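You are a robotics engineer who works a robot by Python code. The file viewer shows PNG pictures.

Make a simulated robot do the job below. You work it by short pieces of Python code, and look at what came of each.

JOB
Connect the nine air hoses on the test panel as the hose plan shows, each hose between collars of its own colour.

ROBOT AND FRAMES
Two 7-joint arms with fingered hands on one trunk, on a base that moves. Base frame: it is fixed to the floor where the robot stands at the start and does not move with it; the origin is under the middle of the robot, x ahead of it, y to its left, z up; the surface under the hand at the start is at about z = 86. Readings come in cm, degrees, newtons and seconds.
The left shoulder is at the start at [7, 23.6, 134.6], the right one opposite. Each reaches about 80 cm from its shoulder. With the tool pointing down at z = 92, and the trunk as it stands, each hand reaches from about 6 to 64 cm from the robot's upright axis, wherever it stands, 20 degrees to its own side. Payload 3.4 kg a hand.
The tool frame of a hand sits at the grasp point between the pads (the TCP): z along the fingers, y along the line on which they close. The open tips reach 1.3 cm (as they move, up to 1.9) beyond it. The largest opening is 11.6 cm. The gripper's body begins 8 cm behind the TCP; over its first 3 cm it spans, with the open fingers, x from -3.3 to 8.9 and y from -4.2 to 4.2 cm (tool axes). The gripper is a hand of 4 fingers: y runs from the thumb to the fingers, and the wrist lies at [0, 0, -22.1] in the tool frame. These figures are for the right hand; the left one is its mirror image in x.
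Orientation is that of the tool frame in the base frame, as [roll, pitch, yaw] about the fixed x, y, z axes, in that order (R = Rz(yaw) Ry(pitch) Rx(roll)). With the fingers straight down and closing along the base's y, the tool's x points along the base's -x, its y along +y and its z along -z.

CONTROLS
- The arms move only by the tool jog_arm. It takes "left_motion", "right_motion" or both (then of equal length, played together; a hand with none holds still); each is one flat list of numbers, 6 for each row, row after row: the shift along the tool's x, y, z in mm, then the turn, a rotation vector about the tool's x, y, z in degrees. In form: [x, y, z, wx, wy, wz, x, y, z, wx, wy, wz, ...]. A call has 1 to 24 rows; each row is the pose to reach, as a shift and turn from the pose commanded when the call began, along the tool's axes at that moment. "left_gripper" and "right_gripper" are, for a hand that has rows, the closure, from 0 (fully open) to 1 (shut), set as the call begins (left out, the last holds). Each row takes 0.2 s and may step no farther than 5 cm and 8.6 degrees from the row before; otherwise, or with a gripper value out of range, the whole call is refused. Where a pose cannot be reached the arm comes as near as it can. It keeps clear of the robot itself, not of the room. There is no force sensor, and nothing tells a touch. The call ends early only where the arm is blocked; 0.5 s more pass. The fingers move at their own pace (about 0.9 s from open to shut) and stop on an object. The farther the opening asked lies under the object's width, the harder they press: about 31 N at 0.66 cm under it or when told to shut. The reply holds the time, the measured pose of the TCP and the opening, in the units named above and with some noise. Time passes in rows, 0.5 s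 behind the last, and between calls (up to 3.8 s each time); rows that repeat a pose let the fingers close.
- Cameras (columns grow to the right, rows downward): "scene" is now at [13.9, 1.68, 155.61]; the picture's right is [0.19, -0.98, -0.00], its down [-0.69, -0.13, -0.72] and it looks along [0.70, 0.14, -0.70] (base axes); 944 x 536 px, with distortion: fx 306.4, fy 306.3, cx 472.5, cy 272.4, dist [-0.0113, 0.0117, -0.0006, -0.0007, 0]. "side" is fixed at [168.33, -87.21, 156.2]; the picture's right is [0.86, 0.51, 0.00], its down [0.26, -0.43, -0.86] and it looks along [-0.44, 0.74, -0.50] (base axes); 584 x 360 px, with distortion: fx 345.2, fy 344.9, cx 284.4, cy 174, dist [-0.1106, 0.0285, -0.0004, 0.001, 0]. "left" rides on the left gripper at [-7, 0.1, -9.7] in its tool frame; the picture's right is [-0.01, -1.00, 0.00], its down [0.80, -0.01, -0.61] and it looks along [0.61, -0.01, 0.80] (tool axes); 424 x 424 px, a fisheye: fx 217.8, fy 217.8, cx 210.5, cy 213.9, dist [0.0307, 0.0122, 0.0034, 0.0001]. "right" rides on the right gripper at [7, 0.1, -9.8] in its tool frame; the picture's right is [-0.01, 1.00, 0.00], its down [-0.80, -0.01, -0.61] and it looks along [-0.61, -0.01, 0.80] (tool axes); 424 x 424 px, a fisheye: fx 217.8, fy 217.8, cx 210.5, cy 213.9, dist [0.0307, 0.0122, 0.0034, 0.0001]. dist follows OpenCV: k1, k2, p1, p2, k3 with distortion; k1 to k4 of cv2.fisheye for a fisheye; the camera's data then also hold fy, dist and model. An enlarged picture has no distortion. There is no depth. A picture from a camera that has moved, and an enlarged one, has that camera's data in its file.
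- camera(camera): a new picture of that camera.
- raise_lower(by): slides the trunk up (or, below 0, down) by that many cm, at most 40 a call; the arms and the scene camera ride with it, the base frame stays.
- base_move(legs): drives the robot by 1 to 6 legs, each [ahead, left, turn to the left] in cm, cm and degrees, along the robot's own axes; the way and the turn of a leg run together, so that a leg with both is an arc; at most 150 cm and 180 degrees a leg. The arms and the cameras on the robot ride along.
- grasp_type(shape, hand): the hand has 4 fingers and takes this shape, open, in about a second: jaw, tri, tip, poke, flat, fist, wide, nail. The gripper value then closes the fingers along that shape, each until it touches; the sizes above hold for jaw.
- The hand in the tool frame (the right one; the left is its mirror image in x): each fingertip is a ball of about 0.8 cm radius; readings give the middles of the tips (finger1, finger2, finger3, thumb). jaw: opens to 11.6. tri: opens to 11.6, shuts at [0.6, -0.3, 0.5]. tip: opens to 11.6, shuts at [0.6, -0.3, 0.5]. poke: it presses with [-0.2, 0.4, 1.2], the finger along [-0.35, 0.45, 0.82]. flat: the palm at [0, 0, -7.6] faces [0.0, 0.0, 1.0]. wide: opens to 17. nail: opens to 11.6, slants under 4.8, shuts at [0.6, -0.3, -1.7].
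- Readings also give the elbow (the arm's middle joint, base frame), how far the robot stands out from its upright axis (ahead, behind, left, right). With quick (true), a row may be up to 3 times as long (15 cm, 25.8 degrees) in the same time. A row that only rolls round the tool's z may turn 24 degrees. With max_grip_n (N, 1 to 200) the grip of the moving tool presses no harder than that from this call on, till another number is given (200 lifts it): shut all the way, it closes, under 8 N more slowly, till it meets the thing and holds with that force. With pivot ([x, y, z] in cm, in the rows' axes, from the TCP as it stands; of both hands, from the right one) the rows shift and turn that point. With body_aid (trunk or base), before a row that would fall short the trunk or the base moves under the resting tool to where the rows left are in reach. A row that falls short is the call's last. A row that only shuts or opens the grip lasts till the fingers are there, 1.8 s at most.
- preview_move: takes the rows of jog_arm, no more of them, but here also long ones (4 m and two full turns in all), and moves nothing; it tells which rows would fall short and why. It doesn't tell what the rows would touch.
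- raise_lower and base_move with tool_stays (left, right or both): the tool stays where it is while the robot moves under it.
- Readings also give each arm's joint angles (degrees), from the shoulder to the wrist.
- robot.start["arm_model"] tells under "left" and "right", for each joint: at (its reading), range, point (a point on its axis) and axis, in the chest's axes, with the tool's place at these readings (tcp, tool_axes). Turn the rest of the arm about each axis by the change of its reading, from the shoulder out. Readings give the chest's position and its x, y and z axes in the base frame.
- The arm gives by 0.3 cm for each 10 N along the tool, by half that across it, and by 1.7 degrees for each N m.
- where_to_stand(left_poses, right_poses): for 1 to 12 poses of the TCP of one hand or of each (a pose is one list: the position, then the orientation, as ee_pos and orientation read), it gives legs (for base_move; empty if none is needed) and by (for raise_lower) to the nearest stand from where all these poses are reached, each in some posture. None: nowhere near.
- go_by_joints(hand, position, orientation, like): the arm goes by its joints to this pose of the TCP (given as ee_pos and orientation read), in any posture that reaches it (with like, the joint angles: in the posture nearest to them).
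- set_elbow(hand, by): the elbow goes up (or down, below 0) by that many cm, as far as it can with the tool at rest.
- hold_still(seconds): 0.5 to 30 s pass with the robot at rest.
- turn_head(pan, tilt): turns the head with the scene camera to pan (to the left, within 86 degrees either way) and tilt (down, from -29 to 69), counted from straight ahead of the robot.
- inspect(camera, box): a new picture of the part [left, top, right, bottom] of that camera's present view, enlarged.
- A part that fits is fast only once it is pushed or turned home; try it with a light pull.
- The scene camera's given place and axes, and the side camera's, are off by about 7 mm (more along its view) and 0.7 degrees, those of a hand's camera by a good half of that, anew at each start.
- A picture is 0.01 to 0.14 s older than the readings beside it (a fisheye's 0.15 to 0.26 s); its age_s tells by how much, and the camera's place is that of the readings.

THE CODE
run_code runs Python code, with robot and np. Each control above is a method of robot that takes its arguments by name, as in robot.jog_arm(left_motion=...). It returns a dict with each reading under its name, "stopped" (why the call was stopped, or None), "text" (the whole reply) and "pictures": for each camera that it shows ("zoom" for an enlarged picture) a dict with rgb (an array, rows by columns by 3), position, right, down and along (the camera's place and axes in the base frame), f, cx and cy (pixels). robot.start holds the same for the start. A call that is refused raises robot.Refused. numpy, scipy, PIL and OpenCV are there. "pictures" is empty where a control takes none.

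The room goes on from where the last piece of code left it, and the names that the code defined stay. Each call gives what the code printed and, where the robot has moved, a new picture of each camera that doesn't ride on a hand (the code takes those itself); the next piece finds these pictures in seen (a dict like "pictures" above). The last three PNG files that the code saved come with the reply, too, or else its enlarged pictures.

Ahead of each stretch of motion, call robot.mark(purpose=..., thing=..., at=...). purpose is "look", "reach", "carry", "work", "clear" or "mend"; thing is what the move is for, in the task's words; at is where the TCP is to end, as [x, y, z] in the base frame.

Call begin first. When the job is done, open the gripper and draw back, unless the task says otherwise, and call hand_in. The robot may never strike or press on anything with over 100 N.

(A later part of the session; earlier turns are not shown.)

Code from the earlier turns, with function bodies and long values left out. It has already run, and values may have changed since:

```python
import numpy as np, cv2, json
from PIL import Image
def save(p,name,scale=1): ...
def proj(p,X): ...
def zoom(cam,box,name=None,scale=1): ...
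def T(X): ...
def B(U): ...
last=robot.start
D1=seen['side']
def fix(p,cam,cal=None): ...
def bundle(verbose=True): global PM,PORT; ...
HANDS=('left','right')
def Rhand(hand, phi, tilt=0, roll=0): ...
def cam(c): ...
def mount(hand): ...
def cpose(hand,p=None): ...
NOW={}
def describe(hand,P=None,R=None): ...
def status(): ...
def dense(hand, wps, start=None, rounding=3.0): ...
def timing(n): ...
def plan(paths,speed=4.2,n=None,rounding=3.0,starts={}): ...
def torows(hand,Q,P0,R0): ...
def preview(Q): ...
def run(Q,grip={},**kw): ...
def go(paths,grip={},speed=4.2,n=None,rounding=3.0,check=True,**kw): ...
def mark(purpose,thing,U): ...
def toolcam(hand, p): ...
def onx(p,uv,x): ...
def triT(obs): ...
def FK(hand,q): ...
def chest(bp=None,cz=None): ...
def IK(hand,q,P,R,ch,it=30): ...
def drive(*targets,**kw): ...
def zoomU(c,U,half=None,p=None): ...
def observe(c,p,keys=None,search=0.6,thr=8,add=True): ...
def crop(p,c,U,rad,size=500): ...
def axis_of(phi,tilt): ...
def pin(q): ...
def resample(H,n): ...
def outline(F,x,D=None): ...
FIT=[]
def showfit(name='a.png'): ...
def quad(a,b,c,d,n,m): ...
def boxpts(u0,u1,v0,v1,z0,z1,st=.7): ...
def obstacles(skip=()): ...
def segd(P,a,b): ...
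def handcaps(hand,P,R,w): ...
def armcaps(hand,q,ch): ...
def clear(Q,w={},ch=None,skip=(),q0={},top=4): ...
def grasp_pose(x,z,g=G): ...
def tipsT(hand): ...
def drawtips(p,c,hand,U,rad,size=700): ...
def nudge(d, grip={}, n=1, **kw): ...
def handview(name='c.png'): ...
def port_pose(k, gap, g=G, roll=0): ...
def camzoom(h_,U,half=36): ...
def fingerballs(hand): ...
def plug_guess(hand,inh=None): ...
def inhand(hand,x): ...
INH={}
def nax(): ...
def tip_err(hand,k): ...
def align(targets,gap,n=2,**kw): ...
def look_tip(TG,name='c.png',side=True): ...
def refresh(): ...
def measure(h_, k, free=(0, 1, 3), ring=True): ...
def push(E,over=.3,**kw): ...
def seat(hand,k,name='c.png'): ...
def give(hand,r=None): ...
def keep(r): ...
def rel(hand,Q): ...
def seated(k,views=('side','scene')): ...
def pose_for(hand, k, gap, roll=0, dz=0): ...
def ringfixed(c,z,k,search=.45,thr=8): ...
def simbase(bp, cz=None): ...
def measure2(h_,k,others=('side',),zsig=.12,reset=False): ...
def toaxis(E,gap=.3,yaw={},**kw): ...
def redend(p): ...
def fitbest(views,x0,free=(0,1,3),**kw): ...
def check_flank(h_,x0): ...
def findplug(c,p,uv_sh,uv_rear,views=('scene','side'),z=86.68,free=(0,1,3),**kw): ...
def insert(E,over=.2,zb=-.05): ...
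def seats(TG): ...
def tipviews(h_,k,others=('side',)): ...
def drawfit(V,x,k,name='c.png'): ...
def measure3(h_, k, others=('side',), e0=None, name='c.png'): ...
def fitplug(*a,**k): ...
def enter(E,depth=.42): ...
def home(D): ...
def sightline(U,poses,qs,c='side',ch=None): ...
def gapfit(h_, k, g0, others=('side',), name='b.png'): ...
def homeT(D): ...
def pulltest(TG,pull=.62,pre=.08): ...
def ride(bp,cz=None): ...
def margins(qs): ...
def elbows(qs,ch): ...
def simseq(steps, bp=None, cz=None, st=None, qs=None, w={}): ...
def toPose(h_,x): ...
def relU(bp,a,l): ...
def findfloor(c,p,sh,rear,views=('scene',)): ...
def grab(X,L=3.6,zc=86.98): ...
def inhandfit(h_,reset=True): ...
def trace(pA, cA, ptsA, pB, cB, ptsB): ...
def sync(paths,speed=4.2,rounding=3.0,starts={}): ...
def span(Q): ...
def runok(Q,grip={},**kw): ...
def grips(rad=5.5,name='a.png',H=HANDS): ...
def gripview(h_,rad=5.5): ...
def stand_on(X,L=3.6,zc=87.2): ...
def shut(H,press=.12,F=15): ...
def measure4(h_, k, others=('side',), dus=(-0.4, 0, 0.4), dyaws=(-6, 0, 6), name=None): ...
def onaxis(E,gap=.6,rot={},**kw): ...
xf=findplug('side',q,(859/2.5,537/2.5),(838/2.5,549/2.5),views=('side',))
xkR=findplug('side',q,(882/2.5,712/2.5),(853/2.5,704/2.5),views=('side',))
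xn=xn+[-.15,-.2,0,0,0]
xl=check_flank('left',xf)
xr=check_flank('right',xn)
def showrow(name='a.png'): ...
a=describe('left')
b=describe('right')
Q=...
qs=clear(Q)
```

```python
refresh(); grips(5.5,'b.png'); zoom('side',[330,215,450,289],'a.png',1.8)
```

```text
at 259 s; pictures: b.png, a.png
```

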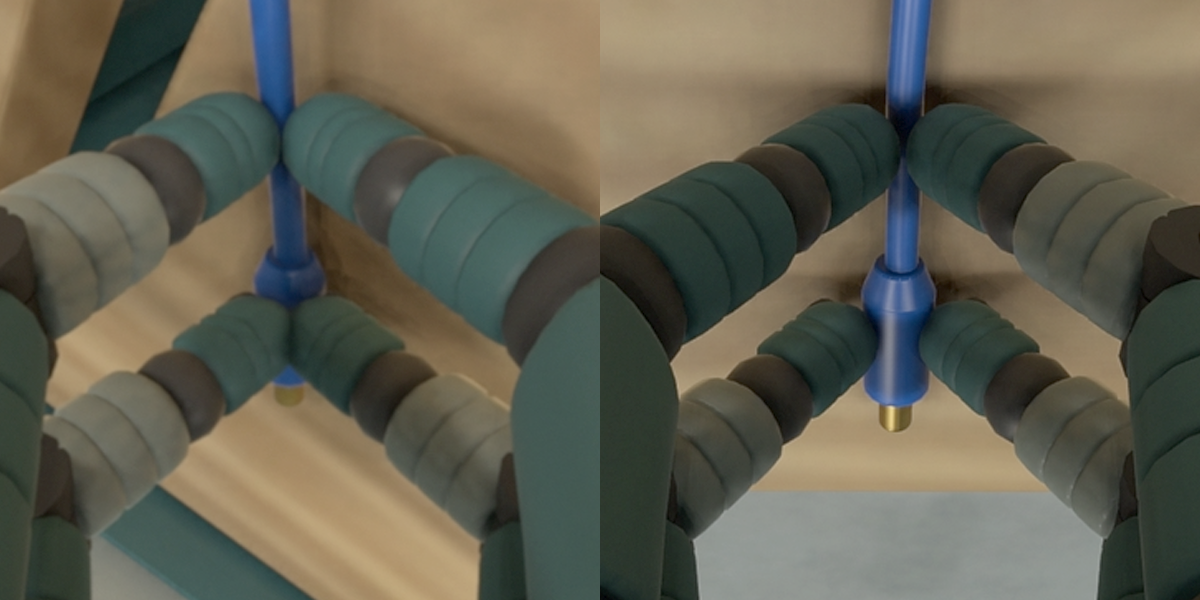

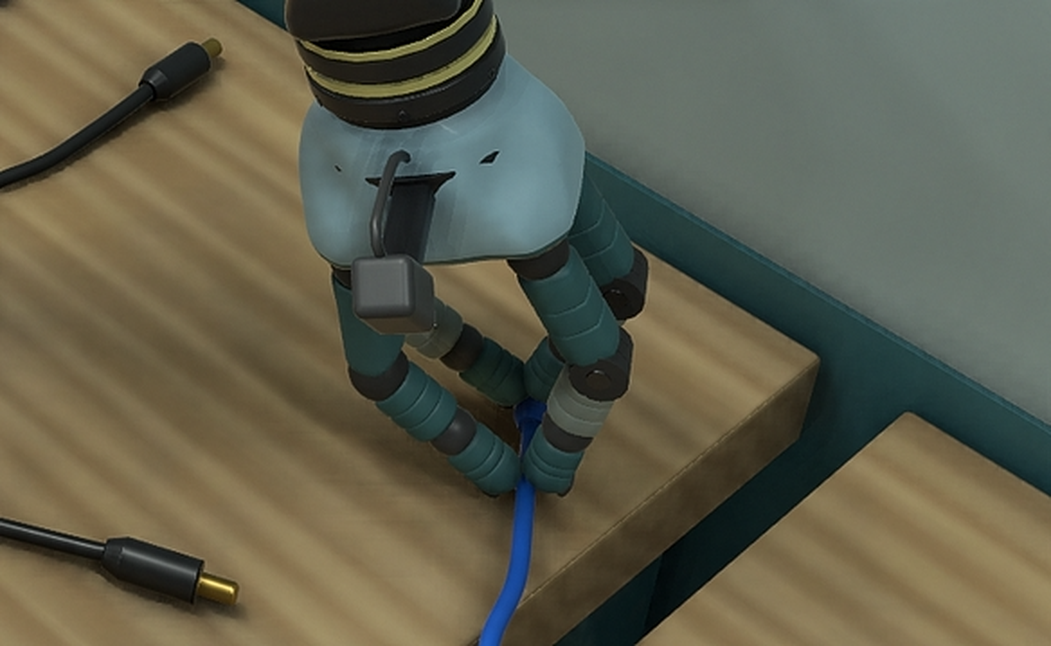

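```python
mark('clear','top blue hose',(127,14,102))
nudge({'left':[[0,0,.1],[0,0,.3]],'right':[[0,0,0],[0,0,0]]},grip={h_:.81 for h_ in HANDS})
S2=(114,-24,75)
P={'left':[(151.5,38.5,93,120,0,-20),(140,27,100,130,0,-8),(128,14,102,146)],'right':[(166.2,-7.3,93,271),(169,-4,99,310),(171,0,101,355)]}
st,qs,ch=simseq([P,('ride',S2),{'left':[(101,12,88.9,178)],'right':[(148,25.7,88.9,27.5)]}])
Q=sync(P); r=runok(Q)
mark('reach','black hose for valve 3 to HEAD',(101,12,87.4))
r=drive(S2); print(r['stopped']); status()
```

```text
left/elbow/plate 7.0@5; left/upper/plate 8.5@5; left/upper/sign 16.6@14; left/elbow/sign 18.7@14; both// 24.3@8 | n 15
    {'left': ([55, 68, -71, 137, 71, -89, 77], 'min 7@j4'), 'right': ([82, 39, -94, 84, 84, -80, 6], 'min 34@j6')} {'left': array([ 99.,  23., 125.]), 'right': array([169., -30., 129.])}
('ride', (114, -24, 75)) {'left': array([102. ,  12.6, 102. , 175.5,   0. ,   0. ]), 'right': array([146.3,  21.5, 101. ,  24.5,  -0. ,   0. ])}
left/fore/sign 2.0@4; left/elbow/sign 2.5@4; left/upper/sign 4.0@4; left/wrist/sign 8.7@4; both// 28.2@0 | n 5
    {'left': ([42, 63, -82, 124, 52, -74, 78], 'min 20@j4'), 'right': ([70, 23, -96, 52, 84, -68, -12], 'min 46@j2')} {'left': array([ 73.,   5., 121.]), 'right': array([153.,  -2., 123.])}
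{"left joints allow a turn about the tool's z of": [250.0, -90.0], "right joints allow a turn about the tool's z of": [160.0, -180.0]}
None
left [127.83  14.14 102.32 145.85   0.04   0.35] w 2.14 elb [ 98.45  22.66 125.85] q [56.6, 69.2, -73.0, 138.2, 71.8, -89.0, 77.7]
right [170.86  -0.28 101.02 354.81   0.21   0.08] w 2.27 elb [169.35 -30.45 128.62] q [81.6, 41.4, -93.8, 87.9, 83.7, -80.3, 8.1]
base [120.44 -23.72  45.5 ] chest z 132.14 t 264.6
[[-2.0, 1.84, 0.4], [1.9, 1.93, 0.53], [1.97, -1.93, 0.46], [-1.91, -1.89, 0.53]] [[1.92, 1.89, 0.47], [-1.95, 1.87, 0.5], [-1.91, -1.88, 0.43], [1.92, -1.88, 0.56]]
None
left [101.8   12.35 102.26 175.76   0.12   0.36] w 2.14 elb [ 72.06   5.56 126.03] q [56.6, 69.1, -73.0, 138.2, 71.8, -89.0, 77.7]
right [146.26  21.27 101.05  24.7    0.2    0.07] w 2.27 elb [159.79  -6.09 128.52] q [81.6, 41.5, -93.8, 88.1, 83.6, -80.4, 8.1]
base [114.07 -24.58  75.8 ] chest z 131.98 t 267.1
at 267 s; pictures: scene, side
```

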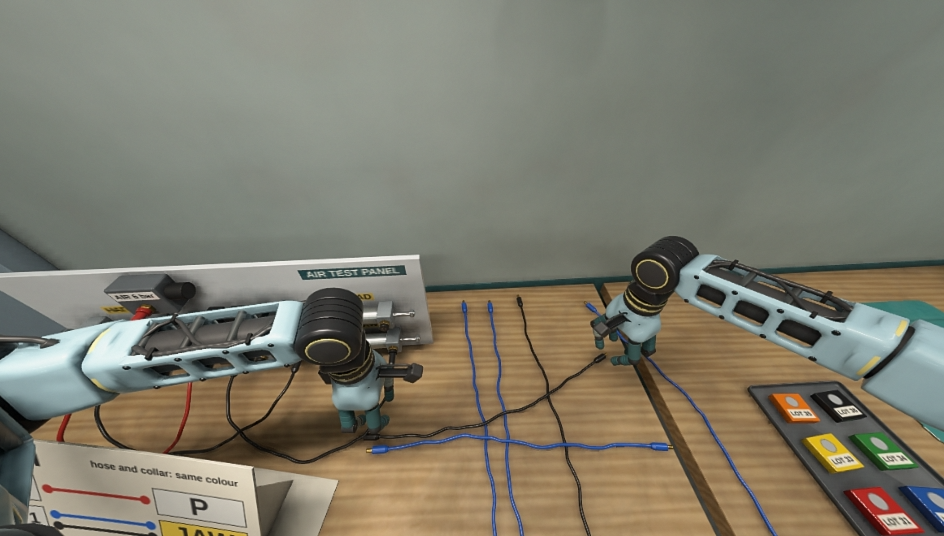

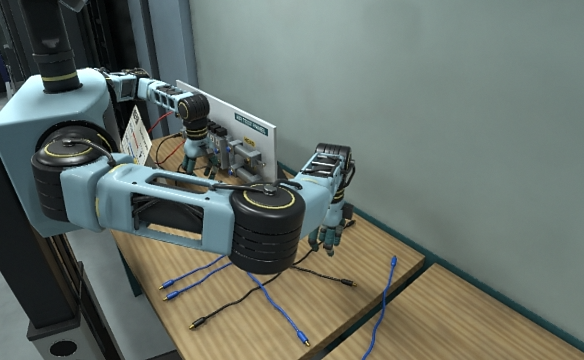

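```python
r=keep(robot.set_elbow(hand='left',by=8)); refresh(); status()
z=zoom('scene',[340,415,420,461],'b.png',1.2)
save(zoomU('left',np.array([98.5,12,86.7]),60),'c.png',1.8)
FIT.clear(); xr,s=fitbest([(v,zoomU(v,xkR[:3])) for v in ('scene',)],xkR); print(xr,s); showrow()
```

```text
left [101.83  12.3  102.39 175.79  -0.08   0.31] w 2.14 elb [ 73.13   7.23 133.99] q [104.6, 66.6, -122.7, 138.3, 79.5, -73.0, 81.8]
right [146.26  21.24 101.06  24.71   0.2    0.13] w 2.27 elb [159.76  -5.54 128.57] q [81.8, 41.6, -94.0, 88.2, 83.8, -80.3, 8.2]
base [114.07 -24.58  75.8 ] chest z 131.98 t 268.7
[150.95  27.58  86.68  27.27   0.  ] 0.46
at 269 s; pictures: scene, side, b.png, c.png, a.png
```

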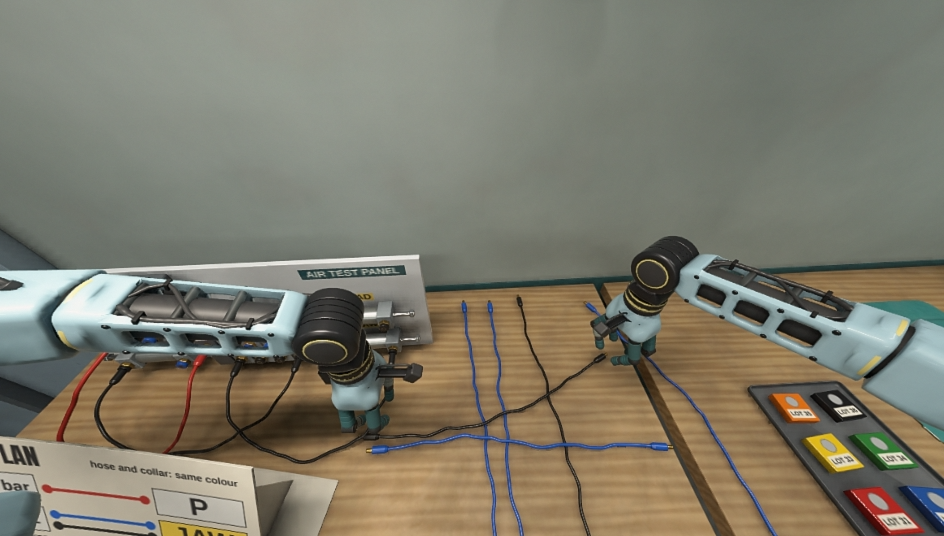

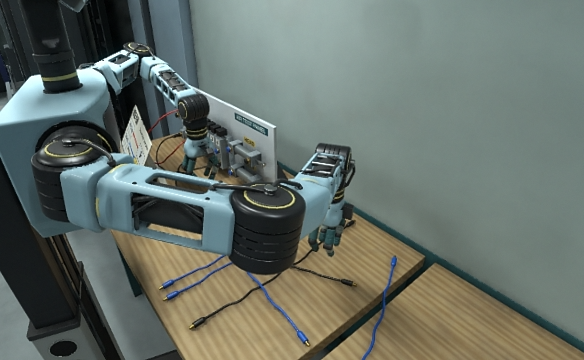

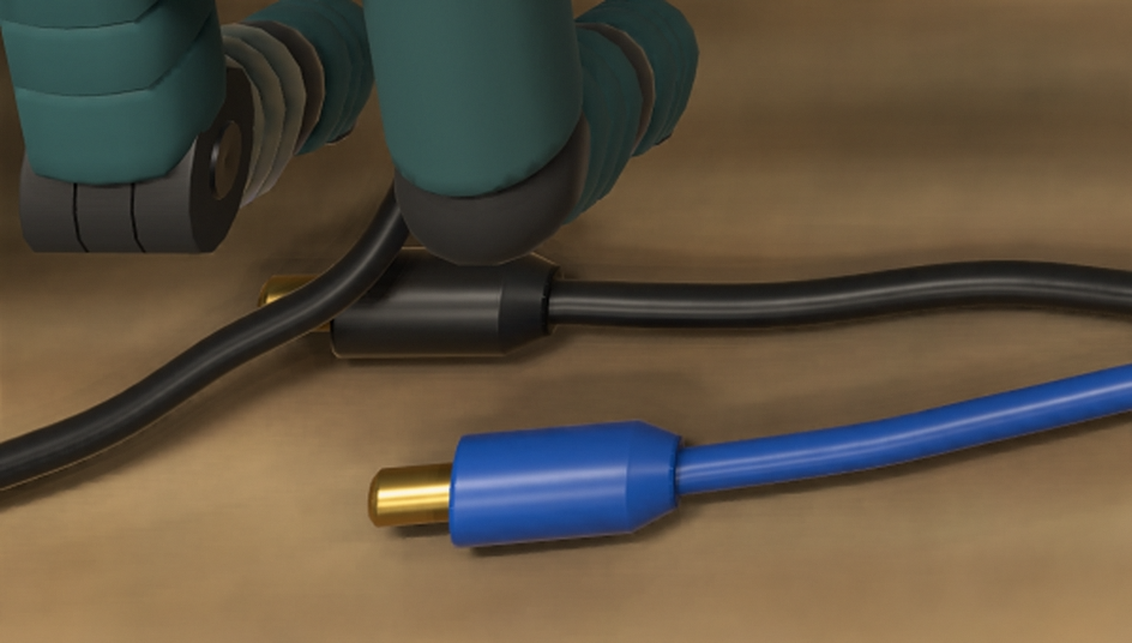

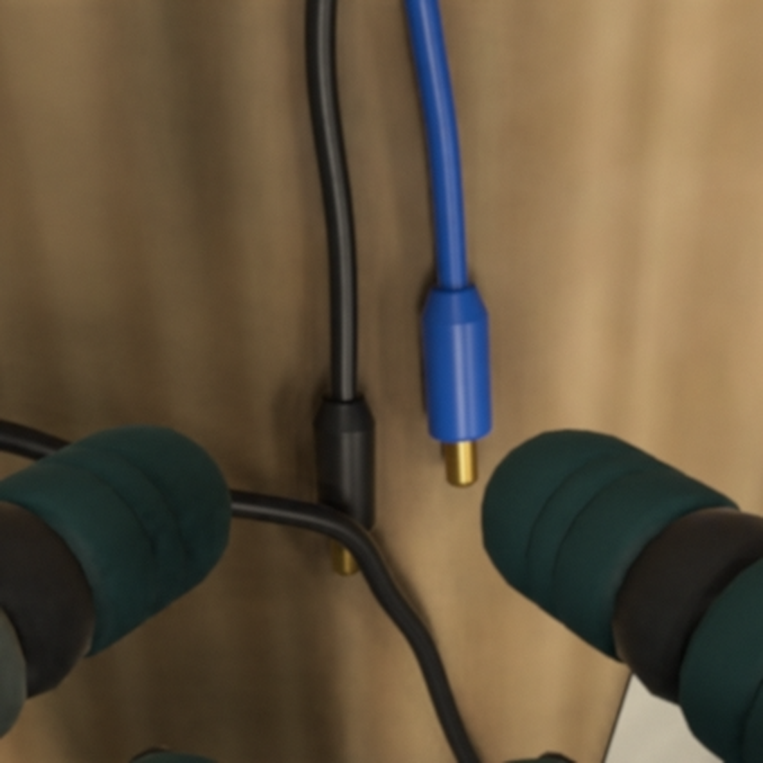

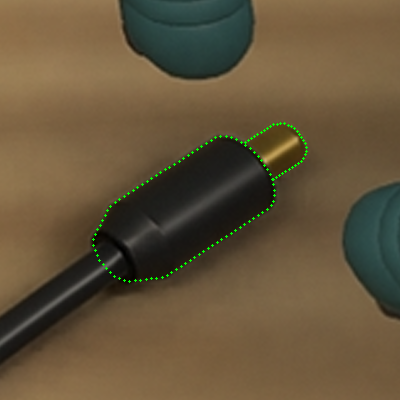

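```python
def topview(p,c,u0,u1,v0,v1,z=86.45,s=40,name=None):
    q=fix(p,c); uu,vv=np.meshgrid(np.arange(u0,u1,1/s),np.arange(v1,v0,-1/s))
    X=B(np.c_[uu.ravel(),vv.ravel(),np.full(uu.size,z)]); uv=np.array(proj(q,X)).reshape(*uu.shape,2).astype(np.float32)
    im=cv2.remap(p['rgb'],uv[...,0],uv[...,1],cv2.INTER_CUBIC)
    st=2 if s>=25 else 5
    for u in range(int(np.ceil(u0/st))*st,int(u1)+1,st):
        x=int((u-u0)*s); cv2.line(im,(x,0),(x,12),(255,255,255),1); cv2.putText(im,str(u),(x+2,24),0,.45,(255,255,255),1)
        for v in range(int(np.ceil(v0/st))*st,int(v1)+1,st): cv2.circle(im,(x,int((v1-v)*s)),1,(255,255,255),-1)
    for v in range(int(np.ceil(v0/st))*st,int(v1)+1,st): cv2.putText(im,str(v),(2,int((v1-v)*s)+4),0,.45,(255,255,0),1)
    if name: Image.fromarray(im).save(name)
    return im
z=zoom('scene',[340,370,540,483]); topview(z,'scene',92,130,4,24,name='a.png');
```

```text
at 269 s; pictures: a.png
```

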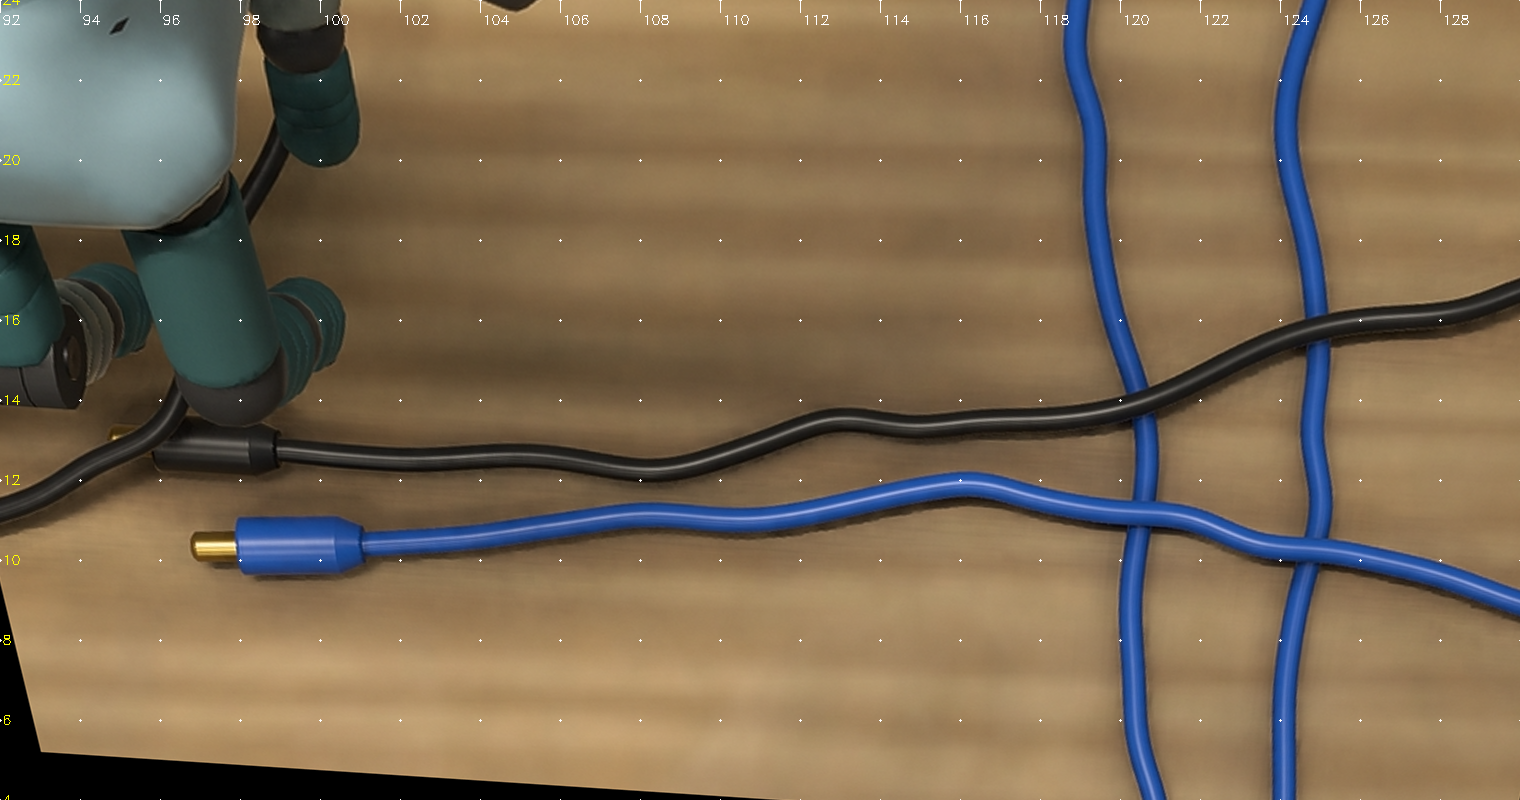

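```python
xr=np.r_[150.95,27.45,86.68,27.4,0]
gr=grasp_pose(xr,87.6,1.7)
mark('reach','black hose for valve 3 to HEAD',gr)
Q=sync({'right':[np.r_[gr[:2],93,gr[3]],gr]},4.0,3); clear(Q); r=runok(Q,grip={'right':.77})
```

```text
both// 29.1@0; right/cam/plate 32.3@5; right/link/plate 33.1@0; right/tip/plate 33.4@0; right/cam/sign 49.2@0; right/upper/sign 51.7@5 | n 6
{"right joints allow a turn about the tool's z of": [180.0, -160.0]}
None
left [101.81  12.3  102.38 175.73  -0.04   0.4 ] w 2.14 elb [ 73.13   7.23 133.99] q [104.6, 66.6, -122.6, 138.3, 79.5, -73.1, 81.9]
right [147.67  25.63  87.61  27.26  -0.01  -0.06] w 2.63 elb [153.41  -1.85 122.43] q [67.7, 24.1, -94.2, 53.6, 80.8, -67.4, -9.7]
base [114.07 -24.58  75.8 ] chest z 131.98 t 270.3
[[-2.0, 1.84, 0.4], [1.9, 1.93, 0.53], [1.97, -1.93, 0.46], [-1.91, -1.89, 0.53]] [[1.82, 2.04, 0.45], [-1.91, 2.11, 0.57], [-1.95, -2.14, 0.48], [1.86, -2.1, 0.46]]
at 270 s; pictures: scene, side
```

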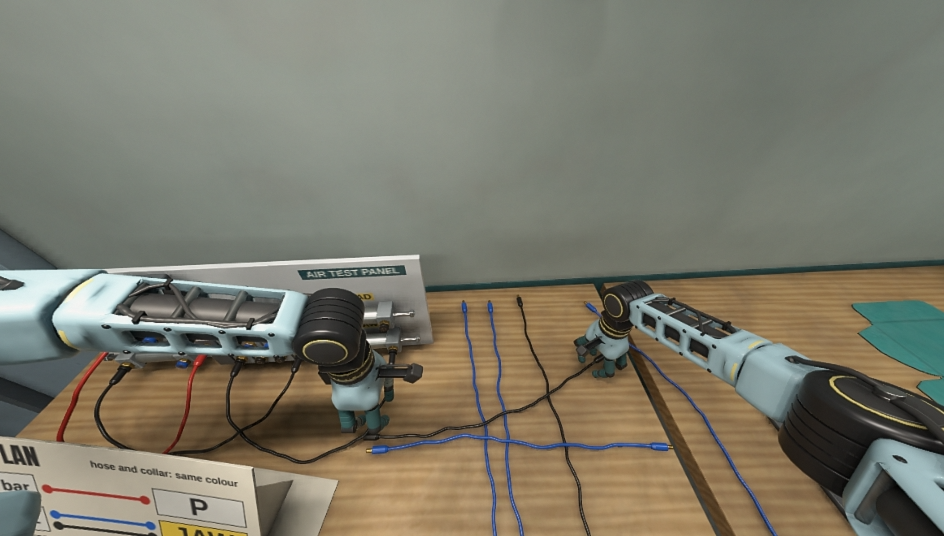

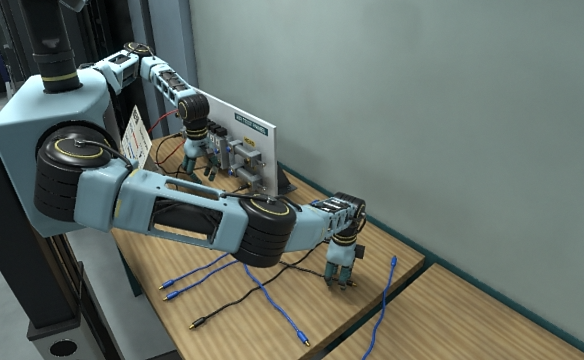

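```python
refresh(); FIT.clear(); xr=check_flank('right',xr); showrow()
```

```text
right plug [150.97  27.53  86.68  27.47   0.  ] 0.35 in hand [-3.76  0.16  1.  ] yaw 0.2
at 270 s; pictures: a.png
```

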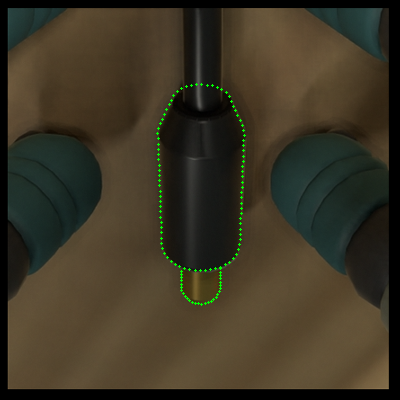

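```python
grab({'right':xr})
a=describe('right')
mark('work','black hose: draw its left plug into the open',(156,28.5,101))
Q=sync({'right':[np.r_[a[:3]+[0,0,3],a[3]],(151,27.5,101,22),(156,28.5,101.5,18)],'left':[(102.5,12.5,102,177),(106,14,101,185),(110,15.5,99,192)]},3.2,3)
clear(Q); r=runok(Q,grip={'right':1,'left':.77},max_grip_n=10)
```

```text
right [147.97  25.75  87.31  27.67   0.4   -0.37] [[1.88, 0.8, 0.27], [-1.91, 1.07, 0.42], [-1.87, -1.36, 0.39], [1.93, -0.89, 0.31]] 1.02
left/link/HEADk 8.5@5; left/tip/HEADk 8.7@5; left/link/caps 9.6@6; left/palm/sign 9.8@0; left/link/sign 10.3@0; left/tip/sign 11.0@0; both// 29.3@4 | n 8
{"left joints allow a turn about the tool's z of": [270.0, -70.0], "right joints allow a turn about the tool's z of": [180.0, -150.0]}
None
left [110.02  15.52  98.81 191.98  -0.08   0.04] w 2.51 elb [ 81.85  13.84 133.35] q [95.3, 44.2, -118.0, 121.6, 79.9, -67.3, 105.0]
right [156.37  28.6  100.92  17.89  -0.64   0.23] w 0.84 elb [155.87  -1.68 128.31] q [79.6, 29.3, -88.5, 47.7, 86.3, -81.1, -13.9]
base [114.07 -24.58  75.8 ] chest z 132.61 t 274.8
[[-1.83, 2.07, 0.52], [1.93, 2.1, 0.46], [1.91, -2.1, 0.51], [-1.94, -2.09, 0.52]] [[1.88, 0.8, 0.27], [-1.91, 1.07, 0.42], [-1.87, -1.36, 0.39], [1.93, -0.89, 0.31]]
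at 275 s; pictures: scene, side
```

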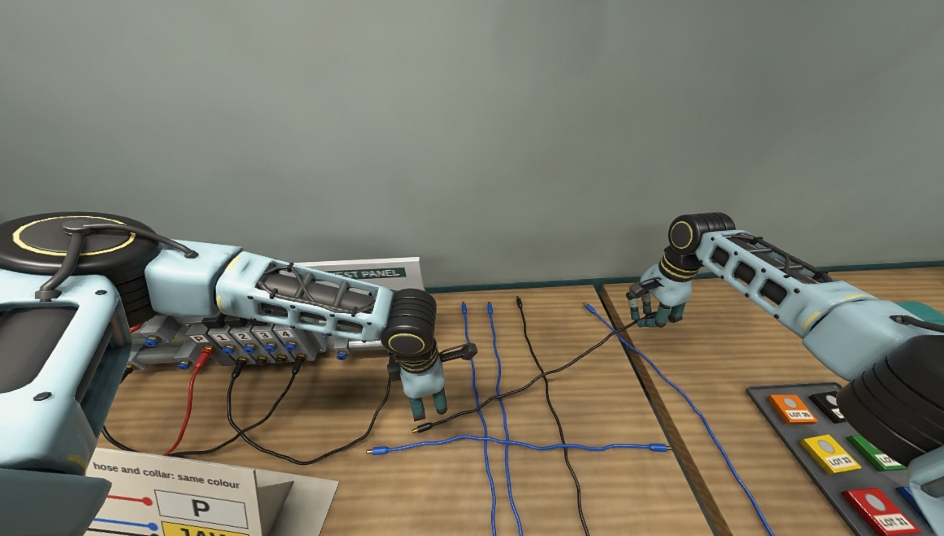

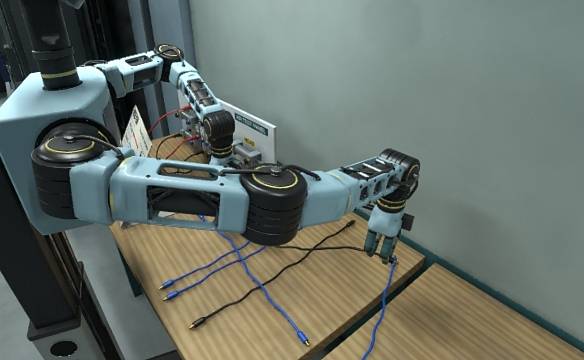

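```python
refresh(); FIT.clear(); inhandfit('right'); showrow('b.png')
z=zoomU('left',np.array([108,15,86.7]),90); topview(z,'left',98,122,6,22,z=86.68,name='a.png');
```

```text
right in hand [-3.56 -0.18  0.75] yaw -1.3 0.33
at 275 s; pictures: b.png, a.png
```

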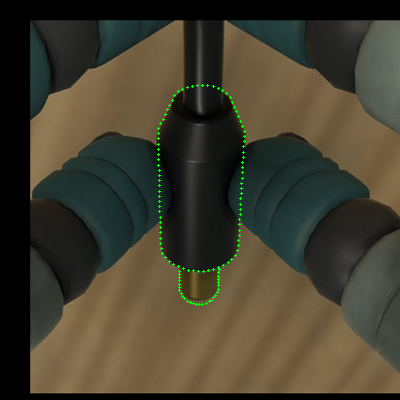

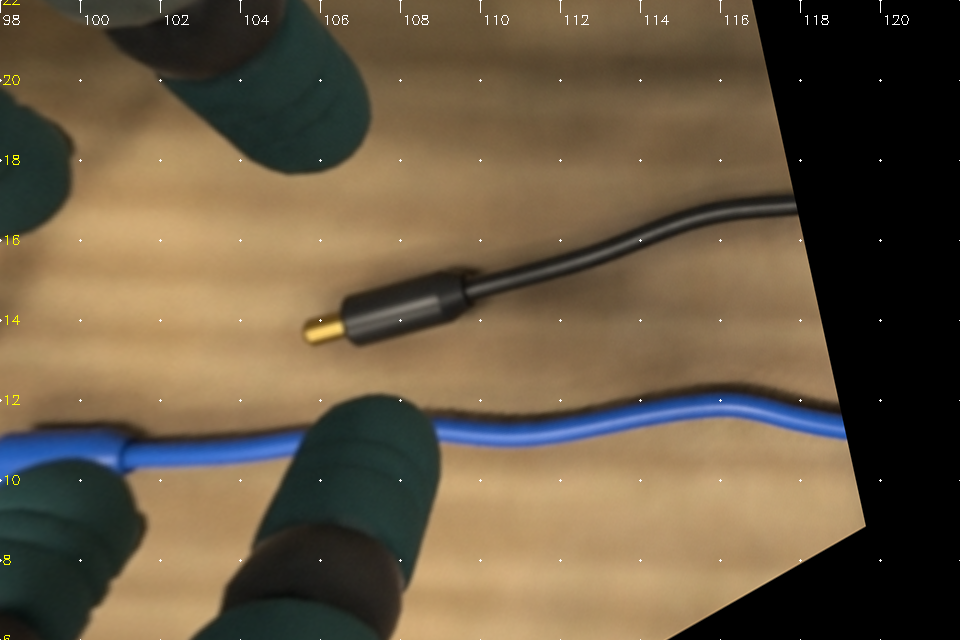

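```python
FIT.clear(); xl,s=fitbest([('left',zoomU('left',np.array([107.5,14.1,86.7]),36))],np.r_[106.7,13.9,86.68,196,0]); print(xl,s); showrow()
gl=grasp_pose(xl,87.75,1.7)
mark('reach','black hose for valve 3 to HEAD: its left plug',gl)
Q=sync({'left':[np.r_[gl[:2],92,gl[3]],gl],'right':[(156.3,28.6,99.5,18),(156.2,28.5,98.5,18)]},4.0,3); clear(Q); r=runok(Q,grip={'left':.81})
```

```text
[106.81  13.96  86.68 194.97   0.  ] 0.53
left/link/JAWk 7.2@3; left/tip/JAWk 7.4@3; left/link/HEADk 8.8@0; left/tip/HEADk 9.0@0; left/fore/sign 10.7@4; left/elbow/sign 11.7@4; both// 30.4@0 | n 5
{"left joints allow a turn about the tool's z of": [290.0, -70.0], "right joints allow a turn about the tool's z of": [180.0, -150.0]}
None
left [110.31  14.94  87.87 195.08   0.09  -0.22] w 2.13 elb [ 85.11  14.12 127.72] q [81.3, 36.5, -123.1, 109.2, 67.4, -57.4, 111.2]
right [155.99  28.46  98.67  17.96   0.21  -0.02] w 0.84 elb [155.18  -1.78 127.06] q [77.4, 28.4, -88.9, 47.1, 84.9, -78.6, -13.3]
base [114.07 -24.58  75.8 ] chest z 132.48 t 277.1
[[-1.9, 1.89, 0.4], [1.89, 1.87, 0.48], [1.86, -1.89, 0.42], [-1.91, -1.9, 0.52]] [[1.88, 0.8, 0.27], [-1.91, 1.07, 0.42], [-1.87, -1.36, 0.39], [1.93, -0.89, 0.31]]
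at 277 s; pictures: scene, side, a.png
```

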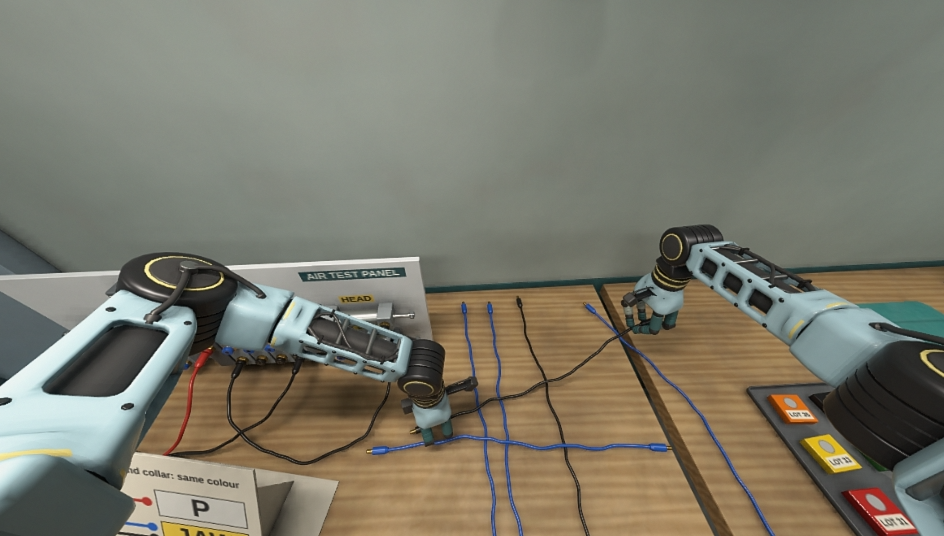

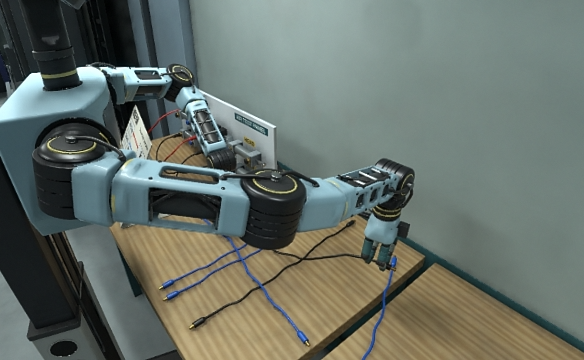

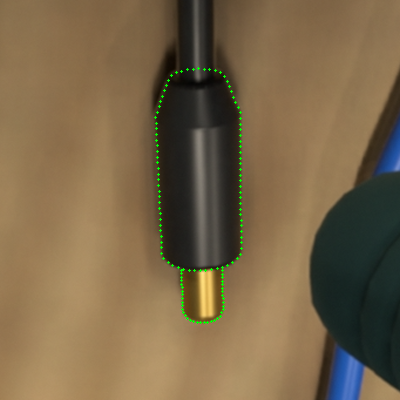

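```python
refresh(); FIT.clear(); xl=check_flank('left',xl); inhandfit('right'); showrow()
INH['left']=(np.array([3.65,.1,.8]),np.array([1.,0,0])); INH['right']=(np.array([-3.6,-.15,.8]),np.array([-1.,0,0]))
gl=pose_for('left','3k',1.0); gr=pose_for('right','HEADk',1.0); print(gl,gr)
for S in [(88,-24,88),(95,-24,90)]:
  st,qs,ch=simseq([{'left':[(110,15,91,196),(109,17,106,180)],'right':[(155,28,99,18),(148,19,106,0)]},('ride',S,142.5),
    {'left':[(78,19,110,140),(76.6,21,100,95),gl],'right':[(110,20,112,40),(102,21.5,105,85),gr]}],w={'left':.9,'right':.9})
  print([sightline(PORT[k],st,qs,ch=ch) for k in ('3k','HEADk')])
```

```text
left plug [106.35  13.95  86.68 195.24   0.  ] 0.48 in hand [4.09 0.03 1.2 ] yaw 0.2
right in hand [-3.55 -0.18  0.75] yaw -1.4 0.32
[76.53 21.84 93.59 90.2   0.    0.  ] [100.83  22.59 102.32  90.2   -0.     0.  ]
left/link/JAWk 7.6@0; left/tip/JAWk 7.8@0; left/fore/sign 11.1@0; left/elbow/sign 12.1@0; both// 21.1@6 | n 7
    {'left': ([103, 47, -113, 121, 92, -75, 85], 'min 23@j4'), 'right': ([82, 47, -88, 93, 85, -87, 31], 'min 27@j6')} {'left': array([ 80.,  12., 136.]), 'right': array([161.,  -8., 130.])}
('ride', (88, -24, 88), 142.5) {'left': array([ 74.3,  15.6, 116. , 192.2,   0. ,   0. ]), 'right': array([112. ,  25.8, 116. ,  12.2,  -0. ,   0. ])}
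left/tip/4k 1.1@16; left/link/4k 1.8@16; left/link/sign 6.4@1; left/tip/sign 6.6@1; both// 14.5@16 | n 17
    {'left': ([76, 24, -121, 79, 82, -52, -26], 'min 25@j3'), 'right': ([72, 30, -98, 87, 75, -72, -32], 'min 42@j6')} {'left': array([ 57.,   9., 135.]), 'right': array([124.,   5., 134.])}
[{'left': (2.0, 'link'), 'right': (1.2, 'link')}, {'left': (26.1, 'link'), 'right': (0.3, 'link')}]
left/link/JAWk 7.6@0; left/tip/JAWk 7.8@0; left/fore/sign 11.1@0; left/elbow/sign 12.1@0; both// 21.1@6 | n 7
    {'left': ([103, 47, -113, 121, 92, -75, 85], 'min 23@j4'), 'right': ([82, 47, -88, 93, 85, -87, 31], 'min 27@j6')} {'left': array([ 80.,  12., 136.]), 'right': array([161.,  -8., 130.])}
('ride', (95, -24, 90), 142.5) {'left': array([ 79.9,  15.1, 116. , 194.2,   0. ,   0. ]), 'right': array([117.2,  26.6, 116. ,  14.2,  -0. ,   0. ])}
left/tip/4k 1.1@16; left/link/4k 1.8@16; left/link/sign 6.8@2; left/tip/sign 7.0@2; both// 14.5@16 | n 17
    {'left': ([77, 31, -122, 81, 83, -50, -35], 'min 24@j3'), 'right': ([72, 21, -99, 83, 75, -73, -25], 'min 41@j6')} {'left': array([ 59.,   6., 135.]), 'right': array([126.,   8., 134.])}
[{'left': (2.0, 'link'), 'right': (1.2, 'link')}, {'left': (26.1, 'link'), 'right': (0.3, 'link')}]
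at 277 s; pictures: a.png
```

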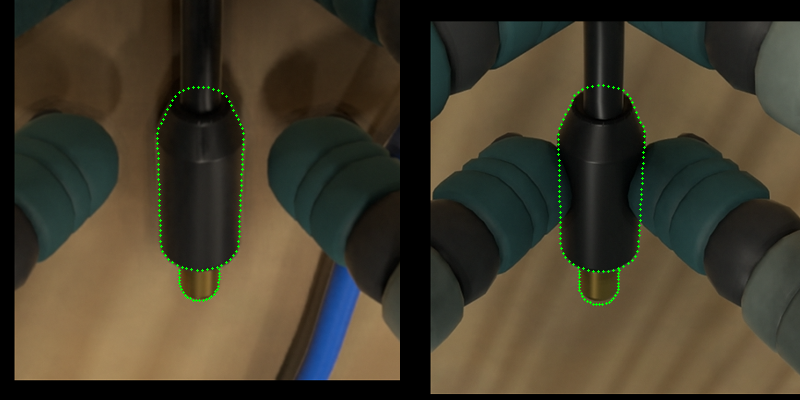

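```python
def sight2(k,st,qs,ch):
    o=T(fix(D1,'side')['position']); U=PORT[k]-nax()*.9; S=o+(U-o)*np.linspace(.3,.96,150)[:,None]; out=[]
    for h_,x in st.items():
        caps=[c for c in handcaps(h_,np.array(x[:3]),Rhand(h_,*x[3:]),1)]+armcaps(h_,qs[h_],ch)
        out+=[(round(float(segd(S,a,b).min()-r),1),h_[0]+nm) for nm,a,b,r in caps]
    d={}
    for v,nm in sorted(out): d.setdefault(nm,v)
    return k,list(d.items())[:4]
for S in [(88,-24,88),(96,-24,88),(92,-24,95)]:
  st,qs,ch=simseq([{'left':[(110,15,91,196),(109,19,105,180)],'right':[(155,28,99,18),(154,13,106,355)]},('ride',S),
    {'left':[(77,20,103,140),(76.6,21,99,95),gl],'right':[(115,18,106,20),(102,21.5,104,85),gr]}],w={'left':.9,'right':.9})
  print([sight2(k,st,qs,ch) for k in ('3k','HEADk')])
```

```text
left/link/HEADk 7.1@4; left/link/caps 7.2@5; left/fore/sign 11.1@0; left/elbow/sign 12.1@0; both// 27.2@4 | n 7
    {'left': ([102, 46, -113, 116, 91, -73, 82], 'min 28@j4'), 'right': ([81, 64, -87, 104, 85, -86, 31], 'min 28@j6')} {'left': array([ 81.,  12., 136.]), 'right': array([165., -15., 130.])}
('ride', (88, -24, 88)) {'left': array([ 73.8,  17.5, 105. , 192.2,   0. ,   0. ]), 'right': array([119.1,  21.2, 106. ,   7.2,  -0. ,   0. ])}
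left/tip/4k 1.1@15; left/link/4k 1.8@15; left/link/sign 7.0@0; left/palm/sign 7.3@0; both// 14.5@15 | n 16
    {'left': ([87, 32, -117, 94, 85, -62, -24], 'min 30@j3'), 'right': ([80, 34, -92, 96, 81, -83, -30], 'min 31@j6')} {'left': array([ 53.,   8., 130.]), 'right': array([126.,   5., 128.])}
[('3k', [('llink', -0.2), ('ltip', 0.0), ('relbow', 0.7), ('rlink', 1.8)]), ('HEADk', [('rlink', -0.7), ('rtip', -0.5), ('relbow', 3.9), ('rupper', 5.4)])]
left/link/HEADk 7.1@4; left/link/caps 7.2@5; left/fore/sign 11.1@0; left/elbow/sign 12.1@0; both// 27.2@4 | n 7
    {'left': ([102, 46, -113, 116, 91, -73, 82], 'min 28@j4'), 'right': ([81, 64, -87, 104, 85, -86, 31], 'min 28@j6')} {'left': array([ 81.,  12., 136.]), 'right': array([165., -15., 130.])}
('ride', (96, -24, 88)) {'left': array([ 81.8,  17.5, 105. , 192.2,   0. ,   0. ]), 'right': array([127.1,  21.2, 106. ,   7.2,  -0. ,   0. ])}
left/tip/4k 1.1@15; left/link/4k 1.8@15; left/cam/sign 7.4@12; left/fore/sign 8.4@15; both// 14.5@15 | n 16
    {'left': ([89, 45, -119, 99, 85, -61, -32], 'min 27@j3'), 'right': ([81, 20, -93, 88, 82, -84, -24], 'min 31@j6')} {'left': array([ 56.,   5., 131.]), 'right': array([127.,   8., 128.])}
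[('3k', [('llink', -0.2), ('ltip', 0.0), ('relbow', 1.5), ('rlink', 1.8)]), ('HEADk', [('rlink', -0.7), ('rtip', -0.5), ('relbow', 2.1), ('rupper', 3.6)])]
left/link/HEADk 7.1@4; left/link/caps 7.2@5; left/fore/sign 11.1@0; left/elbow/sign 12.1@0; both// 27.2@4 | n 7
    {'left': ([102, 46, -113, 116, 91, -73, 82], 'min 28@j4'), 'right': ([81, 64, -87, 104, 85, -86, 31], 'min 28@j6')} {'left': array([ 81.,  12., 136.]), 'right': array([165., -15., 130.])}
('ride', (92, -24, 95)) {'left': array([ 72.9,  15.5, 105. , 199.2,   0. ,   0. ]), 'right': array([117.4,  24.6, 106. ,  14.2,  -0. ,   0. ])}
left/tip/4k 1.1@16; left/link/4k 1.8@16; left/link/sign 5.0@0; left/palm/sign 5.2@0; both// 14.5@16 | n 17
    {'left': ([86, 28, -115, 89, 87, -63, -32], 'min 31@j3'), 'right': ([80, 39, -92, 101, 81, -83, -22], 'min 31@j6')} {'left': array([ 55.,   5., 130.]), 'right': array([128.,   9., 128.])}
[('3k', [('llink', -0.2), ('ltip', 0.0), ('rlink', 1.8), ('relbow', 2.1)]), ('HEADk', [('rlink', -0.7), ('rtip', -0.5), ('relbow', 2.1), ('rupper', 3.6)])]
at 277 s; pictures: none, as the robot has not moved
```

```python
def pre(X,L=3.6,z=87.5):
    d={}
    for h_,x in X.items():
        P,R=NOW[h_+'c']; a=axis_of(x[3],0); tgt=x[:3]-L*a-R[:,1]*.06; dy=np.clip((x[3]-describe(h_)[3]+180)%360-180,-8,8); dz=z-NOW[h_][0][2]
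        d[h_]=[np.r_[(tgt-P)[:2],dz*.5,0,0,dy],np.r_[(tgt-P)[:2],dz,0,0,dy]]
    nudge(d)
pre({'left':xl}); grab({'left':xl})
a=describe('left')
mark('carry','black hose to valve 3 and HEAD, black collars',gl)
Q=sync({'left':[np.r_[a[:3]+[0,0,3.5],a[3]],(108.5,19,105,178)],'right':[(155.3,27.5,100,17),(154,13,106,355)]},4.4,3)
clear(Q); span(Q); r=runok(Q,grip={'left':1},max_grip_n=10)
r=drive((96,-24,88)); print(r['stopped']); status(); print(last['left_fingertips'],last['right_fingertips'])
```

```text
left [109.91  14.8   87.21 195.22   0.45   0.2 ] [[-1.97, 0.87, 0.29], [1.9, 1.05, 0.24], [1.89, -1.3, 0.3], [-1.8, -0.92, 0.28]] 1.1
left/link/HEADk 6.8@4; left/link/caps 6.9@5; left/tip/HEADk 7.0@4; left/tip/caps 7.2@5; left/fore/sign 10.8@0; left/elbow/sign 11.8@0; both// 27.7@4 | n 7
span [48.8 47.7 46.5 45.8 45.6 45.7 45.9]
{"left joints allow a turn about the tool's z of": [250.0, -90.0], "right joints allow a turn about the tool's z of": [140.0, -200.0]}
None
left [108.36  18.83 104.79 177.98   0.01  -0.27] w 0.93 elb [ 79.68  12.23 136.25] q [103.0, 49.3, -115.0, 120.2, 89.4, -72.7, 81.8]
right [153.61  13.05 105.84 355.14   0.04   0.17] w 0.83 elb [165.05 -15.39 131.06] q [81.1, 64.7, -87.5, 107.1, 84.5, -85.7, 32.9]
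base [114.07 -24.58  75.8 ] chest z 132.72 t 281.0
[[-1.97, 0.87, 0.29], [1.85, 1.12, 0.38], [1.89, -1.3, 0.3], [-1.72, -0.95, 0.35]] [[1.88, 0.8, 0.27], [-1.91, 1.07, 0.42], [-1.93, -1.23, 0.36], [1.93, -0.89, 0.31]]
None
left [ 81.45  17.15 104.74 190.59  -0.09  -0.34] w 0.91 elb [ 54.97   4.31 136.04] q [102.9, 49.4, -115.0, 120.3, 89.4, -72.6, 81.7]
right [126.86  21.3  105.86   7.79   0.02  -0.14] w 0.83 elb [144.1   -3.66 130.55] q [81.1, 64.6, -87.5, 106.9, 84.6, -85.8, 32.8]
base [ 96.39 -23.64  88.2 ] chest z 132.75 t 283.4
[[-1.97, 0.87, 0.29], [1.85, 1.12, 0.38], [1.89, -1.3, 0.3], [-1.72, -0.95, 0.35]] [[1.88, 0.8, 0.27], [-1.91, 1.07, 0.42], [-1.93, -1.23, 0.36], [1.93, -0.89, 0.31]]
at 283 s; pictures: scene, side
```

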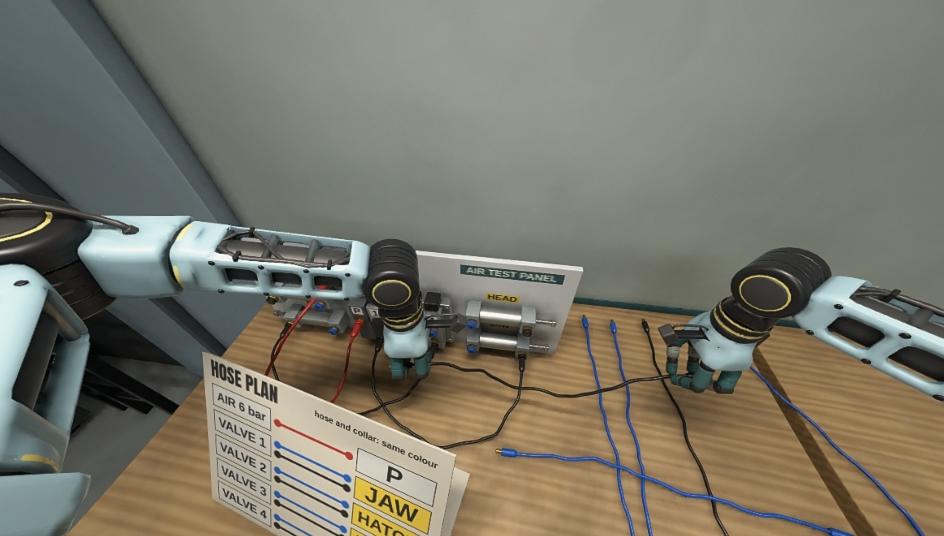

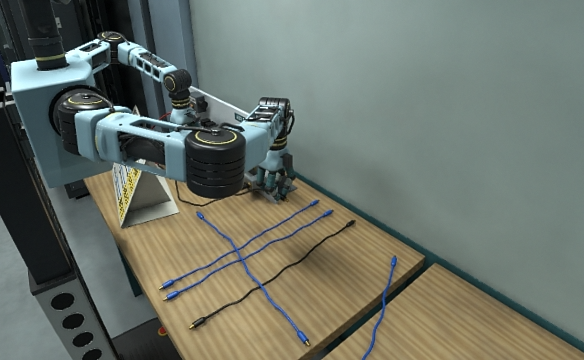

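```python
TG={'left':'3k','right':'HEADk'}
Q=sync({'left':[(77.5,19,103.5,140),(76.6,21,98.5,97),gl],'right':[(119,19,105.5,25),(104,20.5,103.5,75),gr]},4.4,4)
qs=clear(Q,w={'left':.9,'right':.9}); span(Q); r=runok(Q,grip={h_:1 for h_ in HANDS},max_grip_n=18)
```

```text
left/tip/4k 1.1@16; left/link/4k 1.8@16; left/link/4b 2.9@16; left/link/2b 2.9@16; left/cam/sign 7.4@11; left/link/sign 8.0@0; both// 14.5@16 | n 17
span [45.4 44.9 44.2 43.6 43.  42.4 41.7 40.2 38.1 36.1 34.  31.9 29.9 28.  26.7 26.1 25.8]
{"left joints allow a turn about the tool's z of": [140.0, -200.0], "right joints allow a turn about the tool's z of": [210.0, -150.0]}
None
left [76.38 21.85 93.38 90.22  0.11 -0.01] w 0.88 elb [ 55.66   5.37 131.04] q [88.5, 46.6, -119.6, 101.1, 82.1, -60.1, -31.0]
right [100.83  22.69 102.54  90.07   0.34   0.09] w 0.79 elb [128.11   8.55 128.1 ] q [79.4, 20.5, -91.7, 90.5, 79.5, -84.5, -21.2]
base [ 96.39 -23.64  88.2 ] chest z 133.21 t 288.1
[[-1.97, 0.87, 0.29], [1.85, 1.12, 0.38], [1.9, -1.18, 0.35], [-1.87, -0.89, 0.29]] [[1.88, 0.8, 0.27], [-1.91, 1.07, 0.42], [-1.83, -1.09, 0.4], [1.91, -0.75, 0.3]]
at 288 s; pictures: scene, side
```

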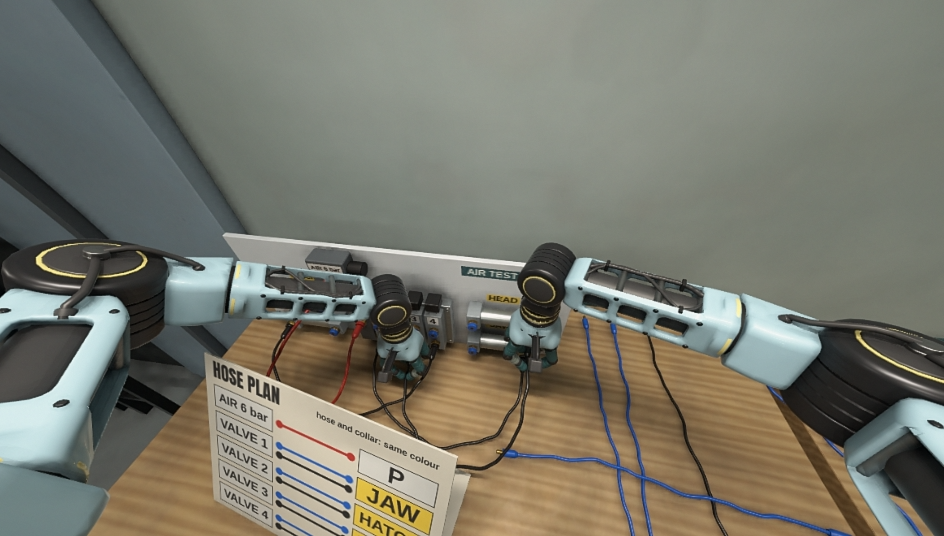

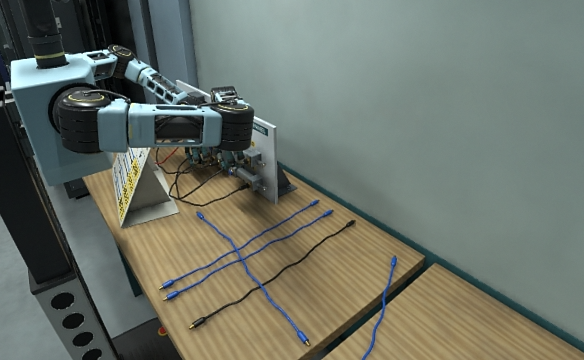

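```python
refresh(); FIT.clear(); E={h_:measure4(h_,k,dus=(-.25,0,.25),dyaws=(-3,3)) for h_,k in TG.items()}; showfit('a.png')
```

```text
left 3k err [-0.28 -0.9  -0.26] (hand cam only [-0.29 -0.84 -0.1 ] ) yaw 0.1 tilt -4.0 fit 0.21 ringoff [ 0.14 -0.05 -0.06] inhand [3.64 0.11 0.82]
right HEADk err [ 0.01 -0.38 -0.37] (hand cam only [-0.01 -1.01  0.19] ) yaw -2.2 tilt 3.0 fit 0.21 ringoff [0.11 0.04 0.05] inhand [-4.14 -0.14  1.42]
at 288 s; pictures: a.png
```

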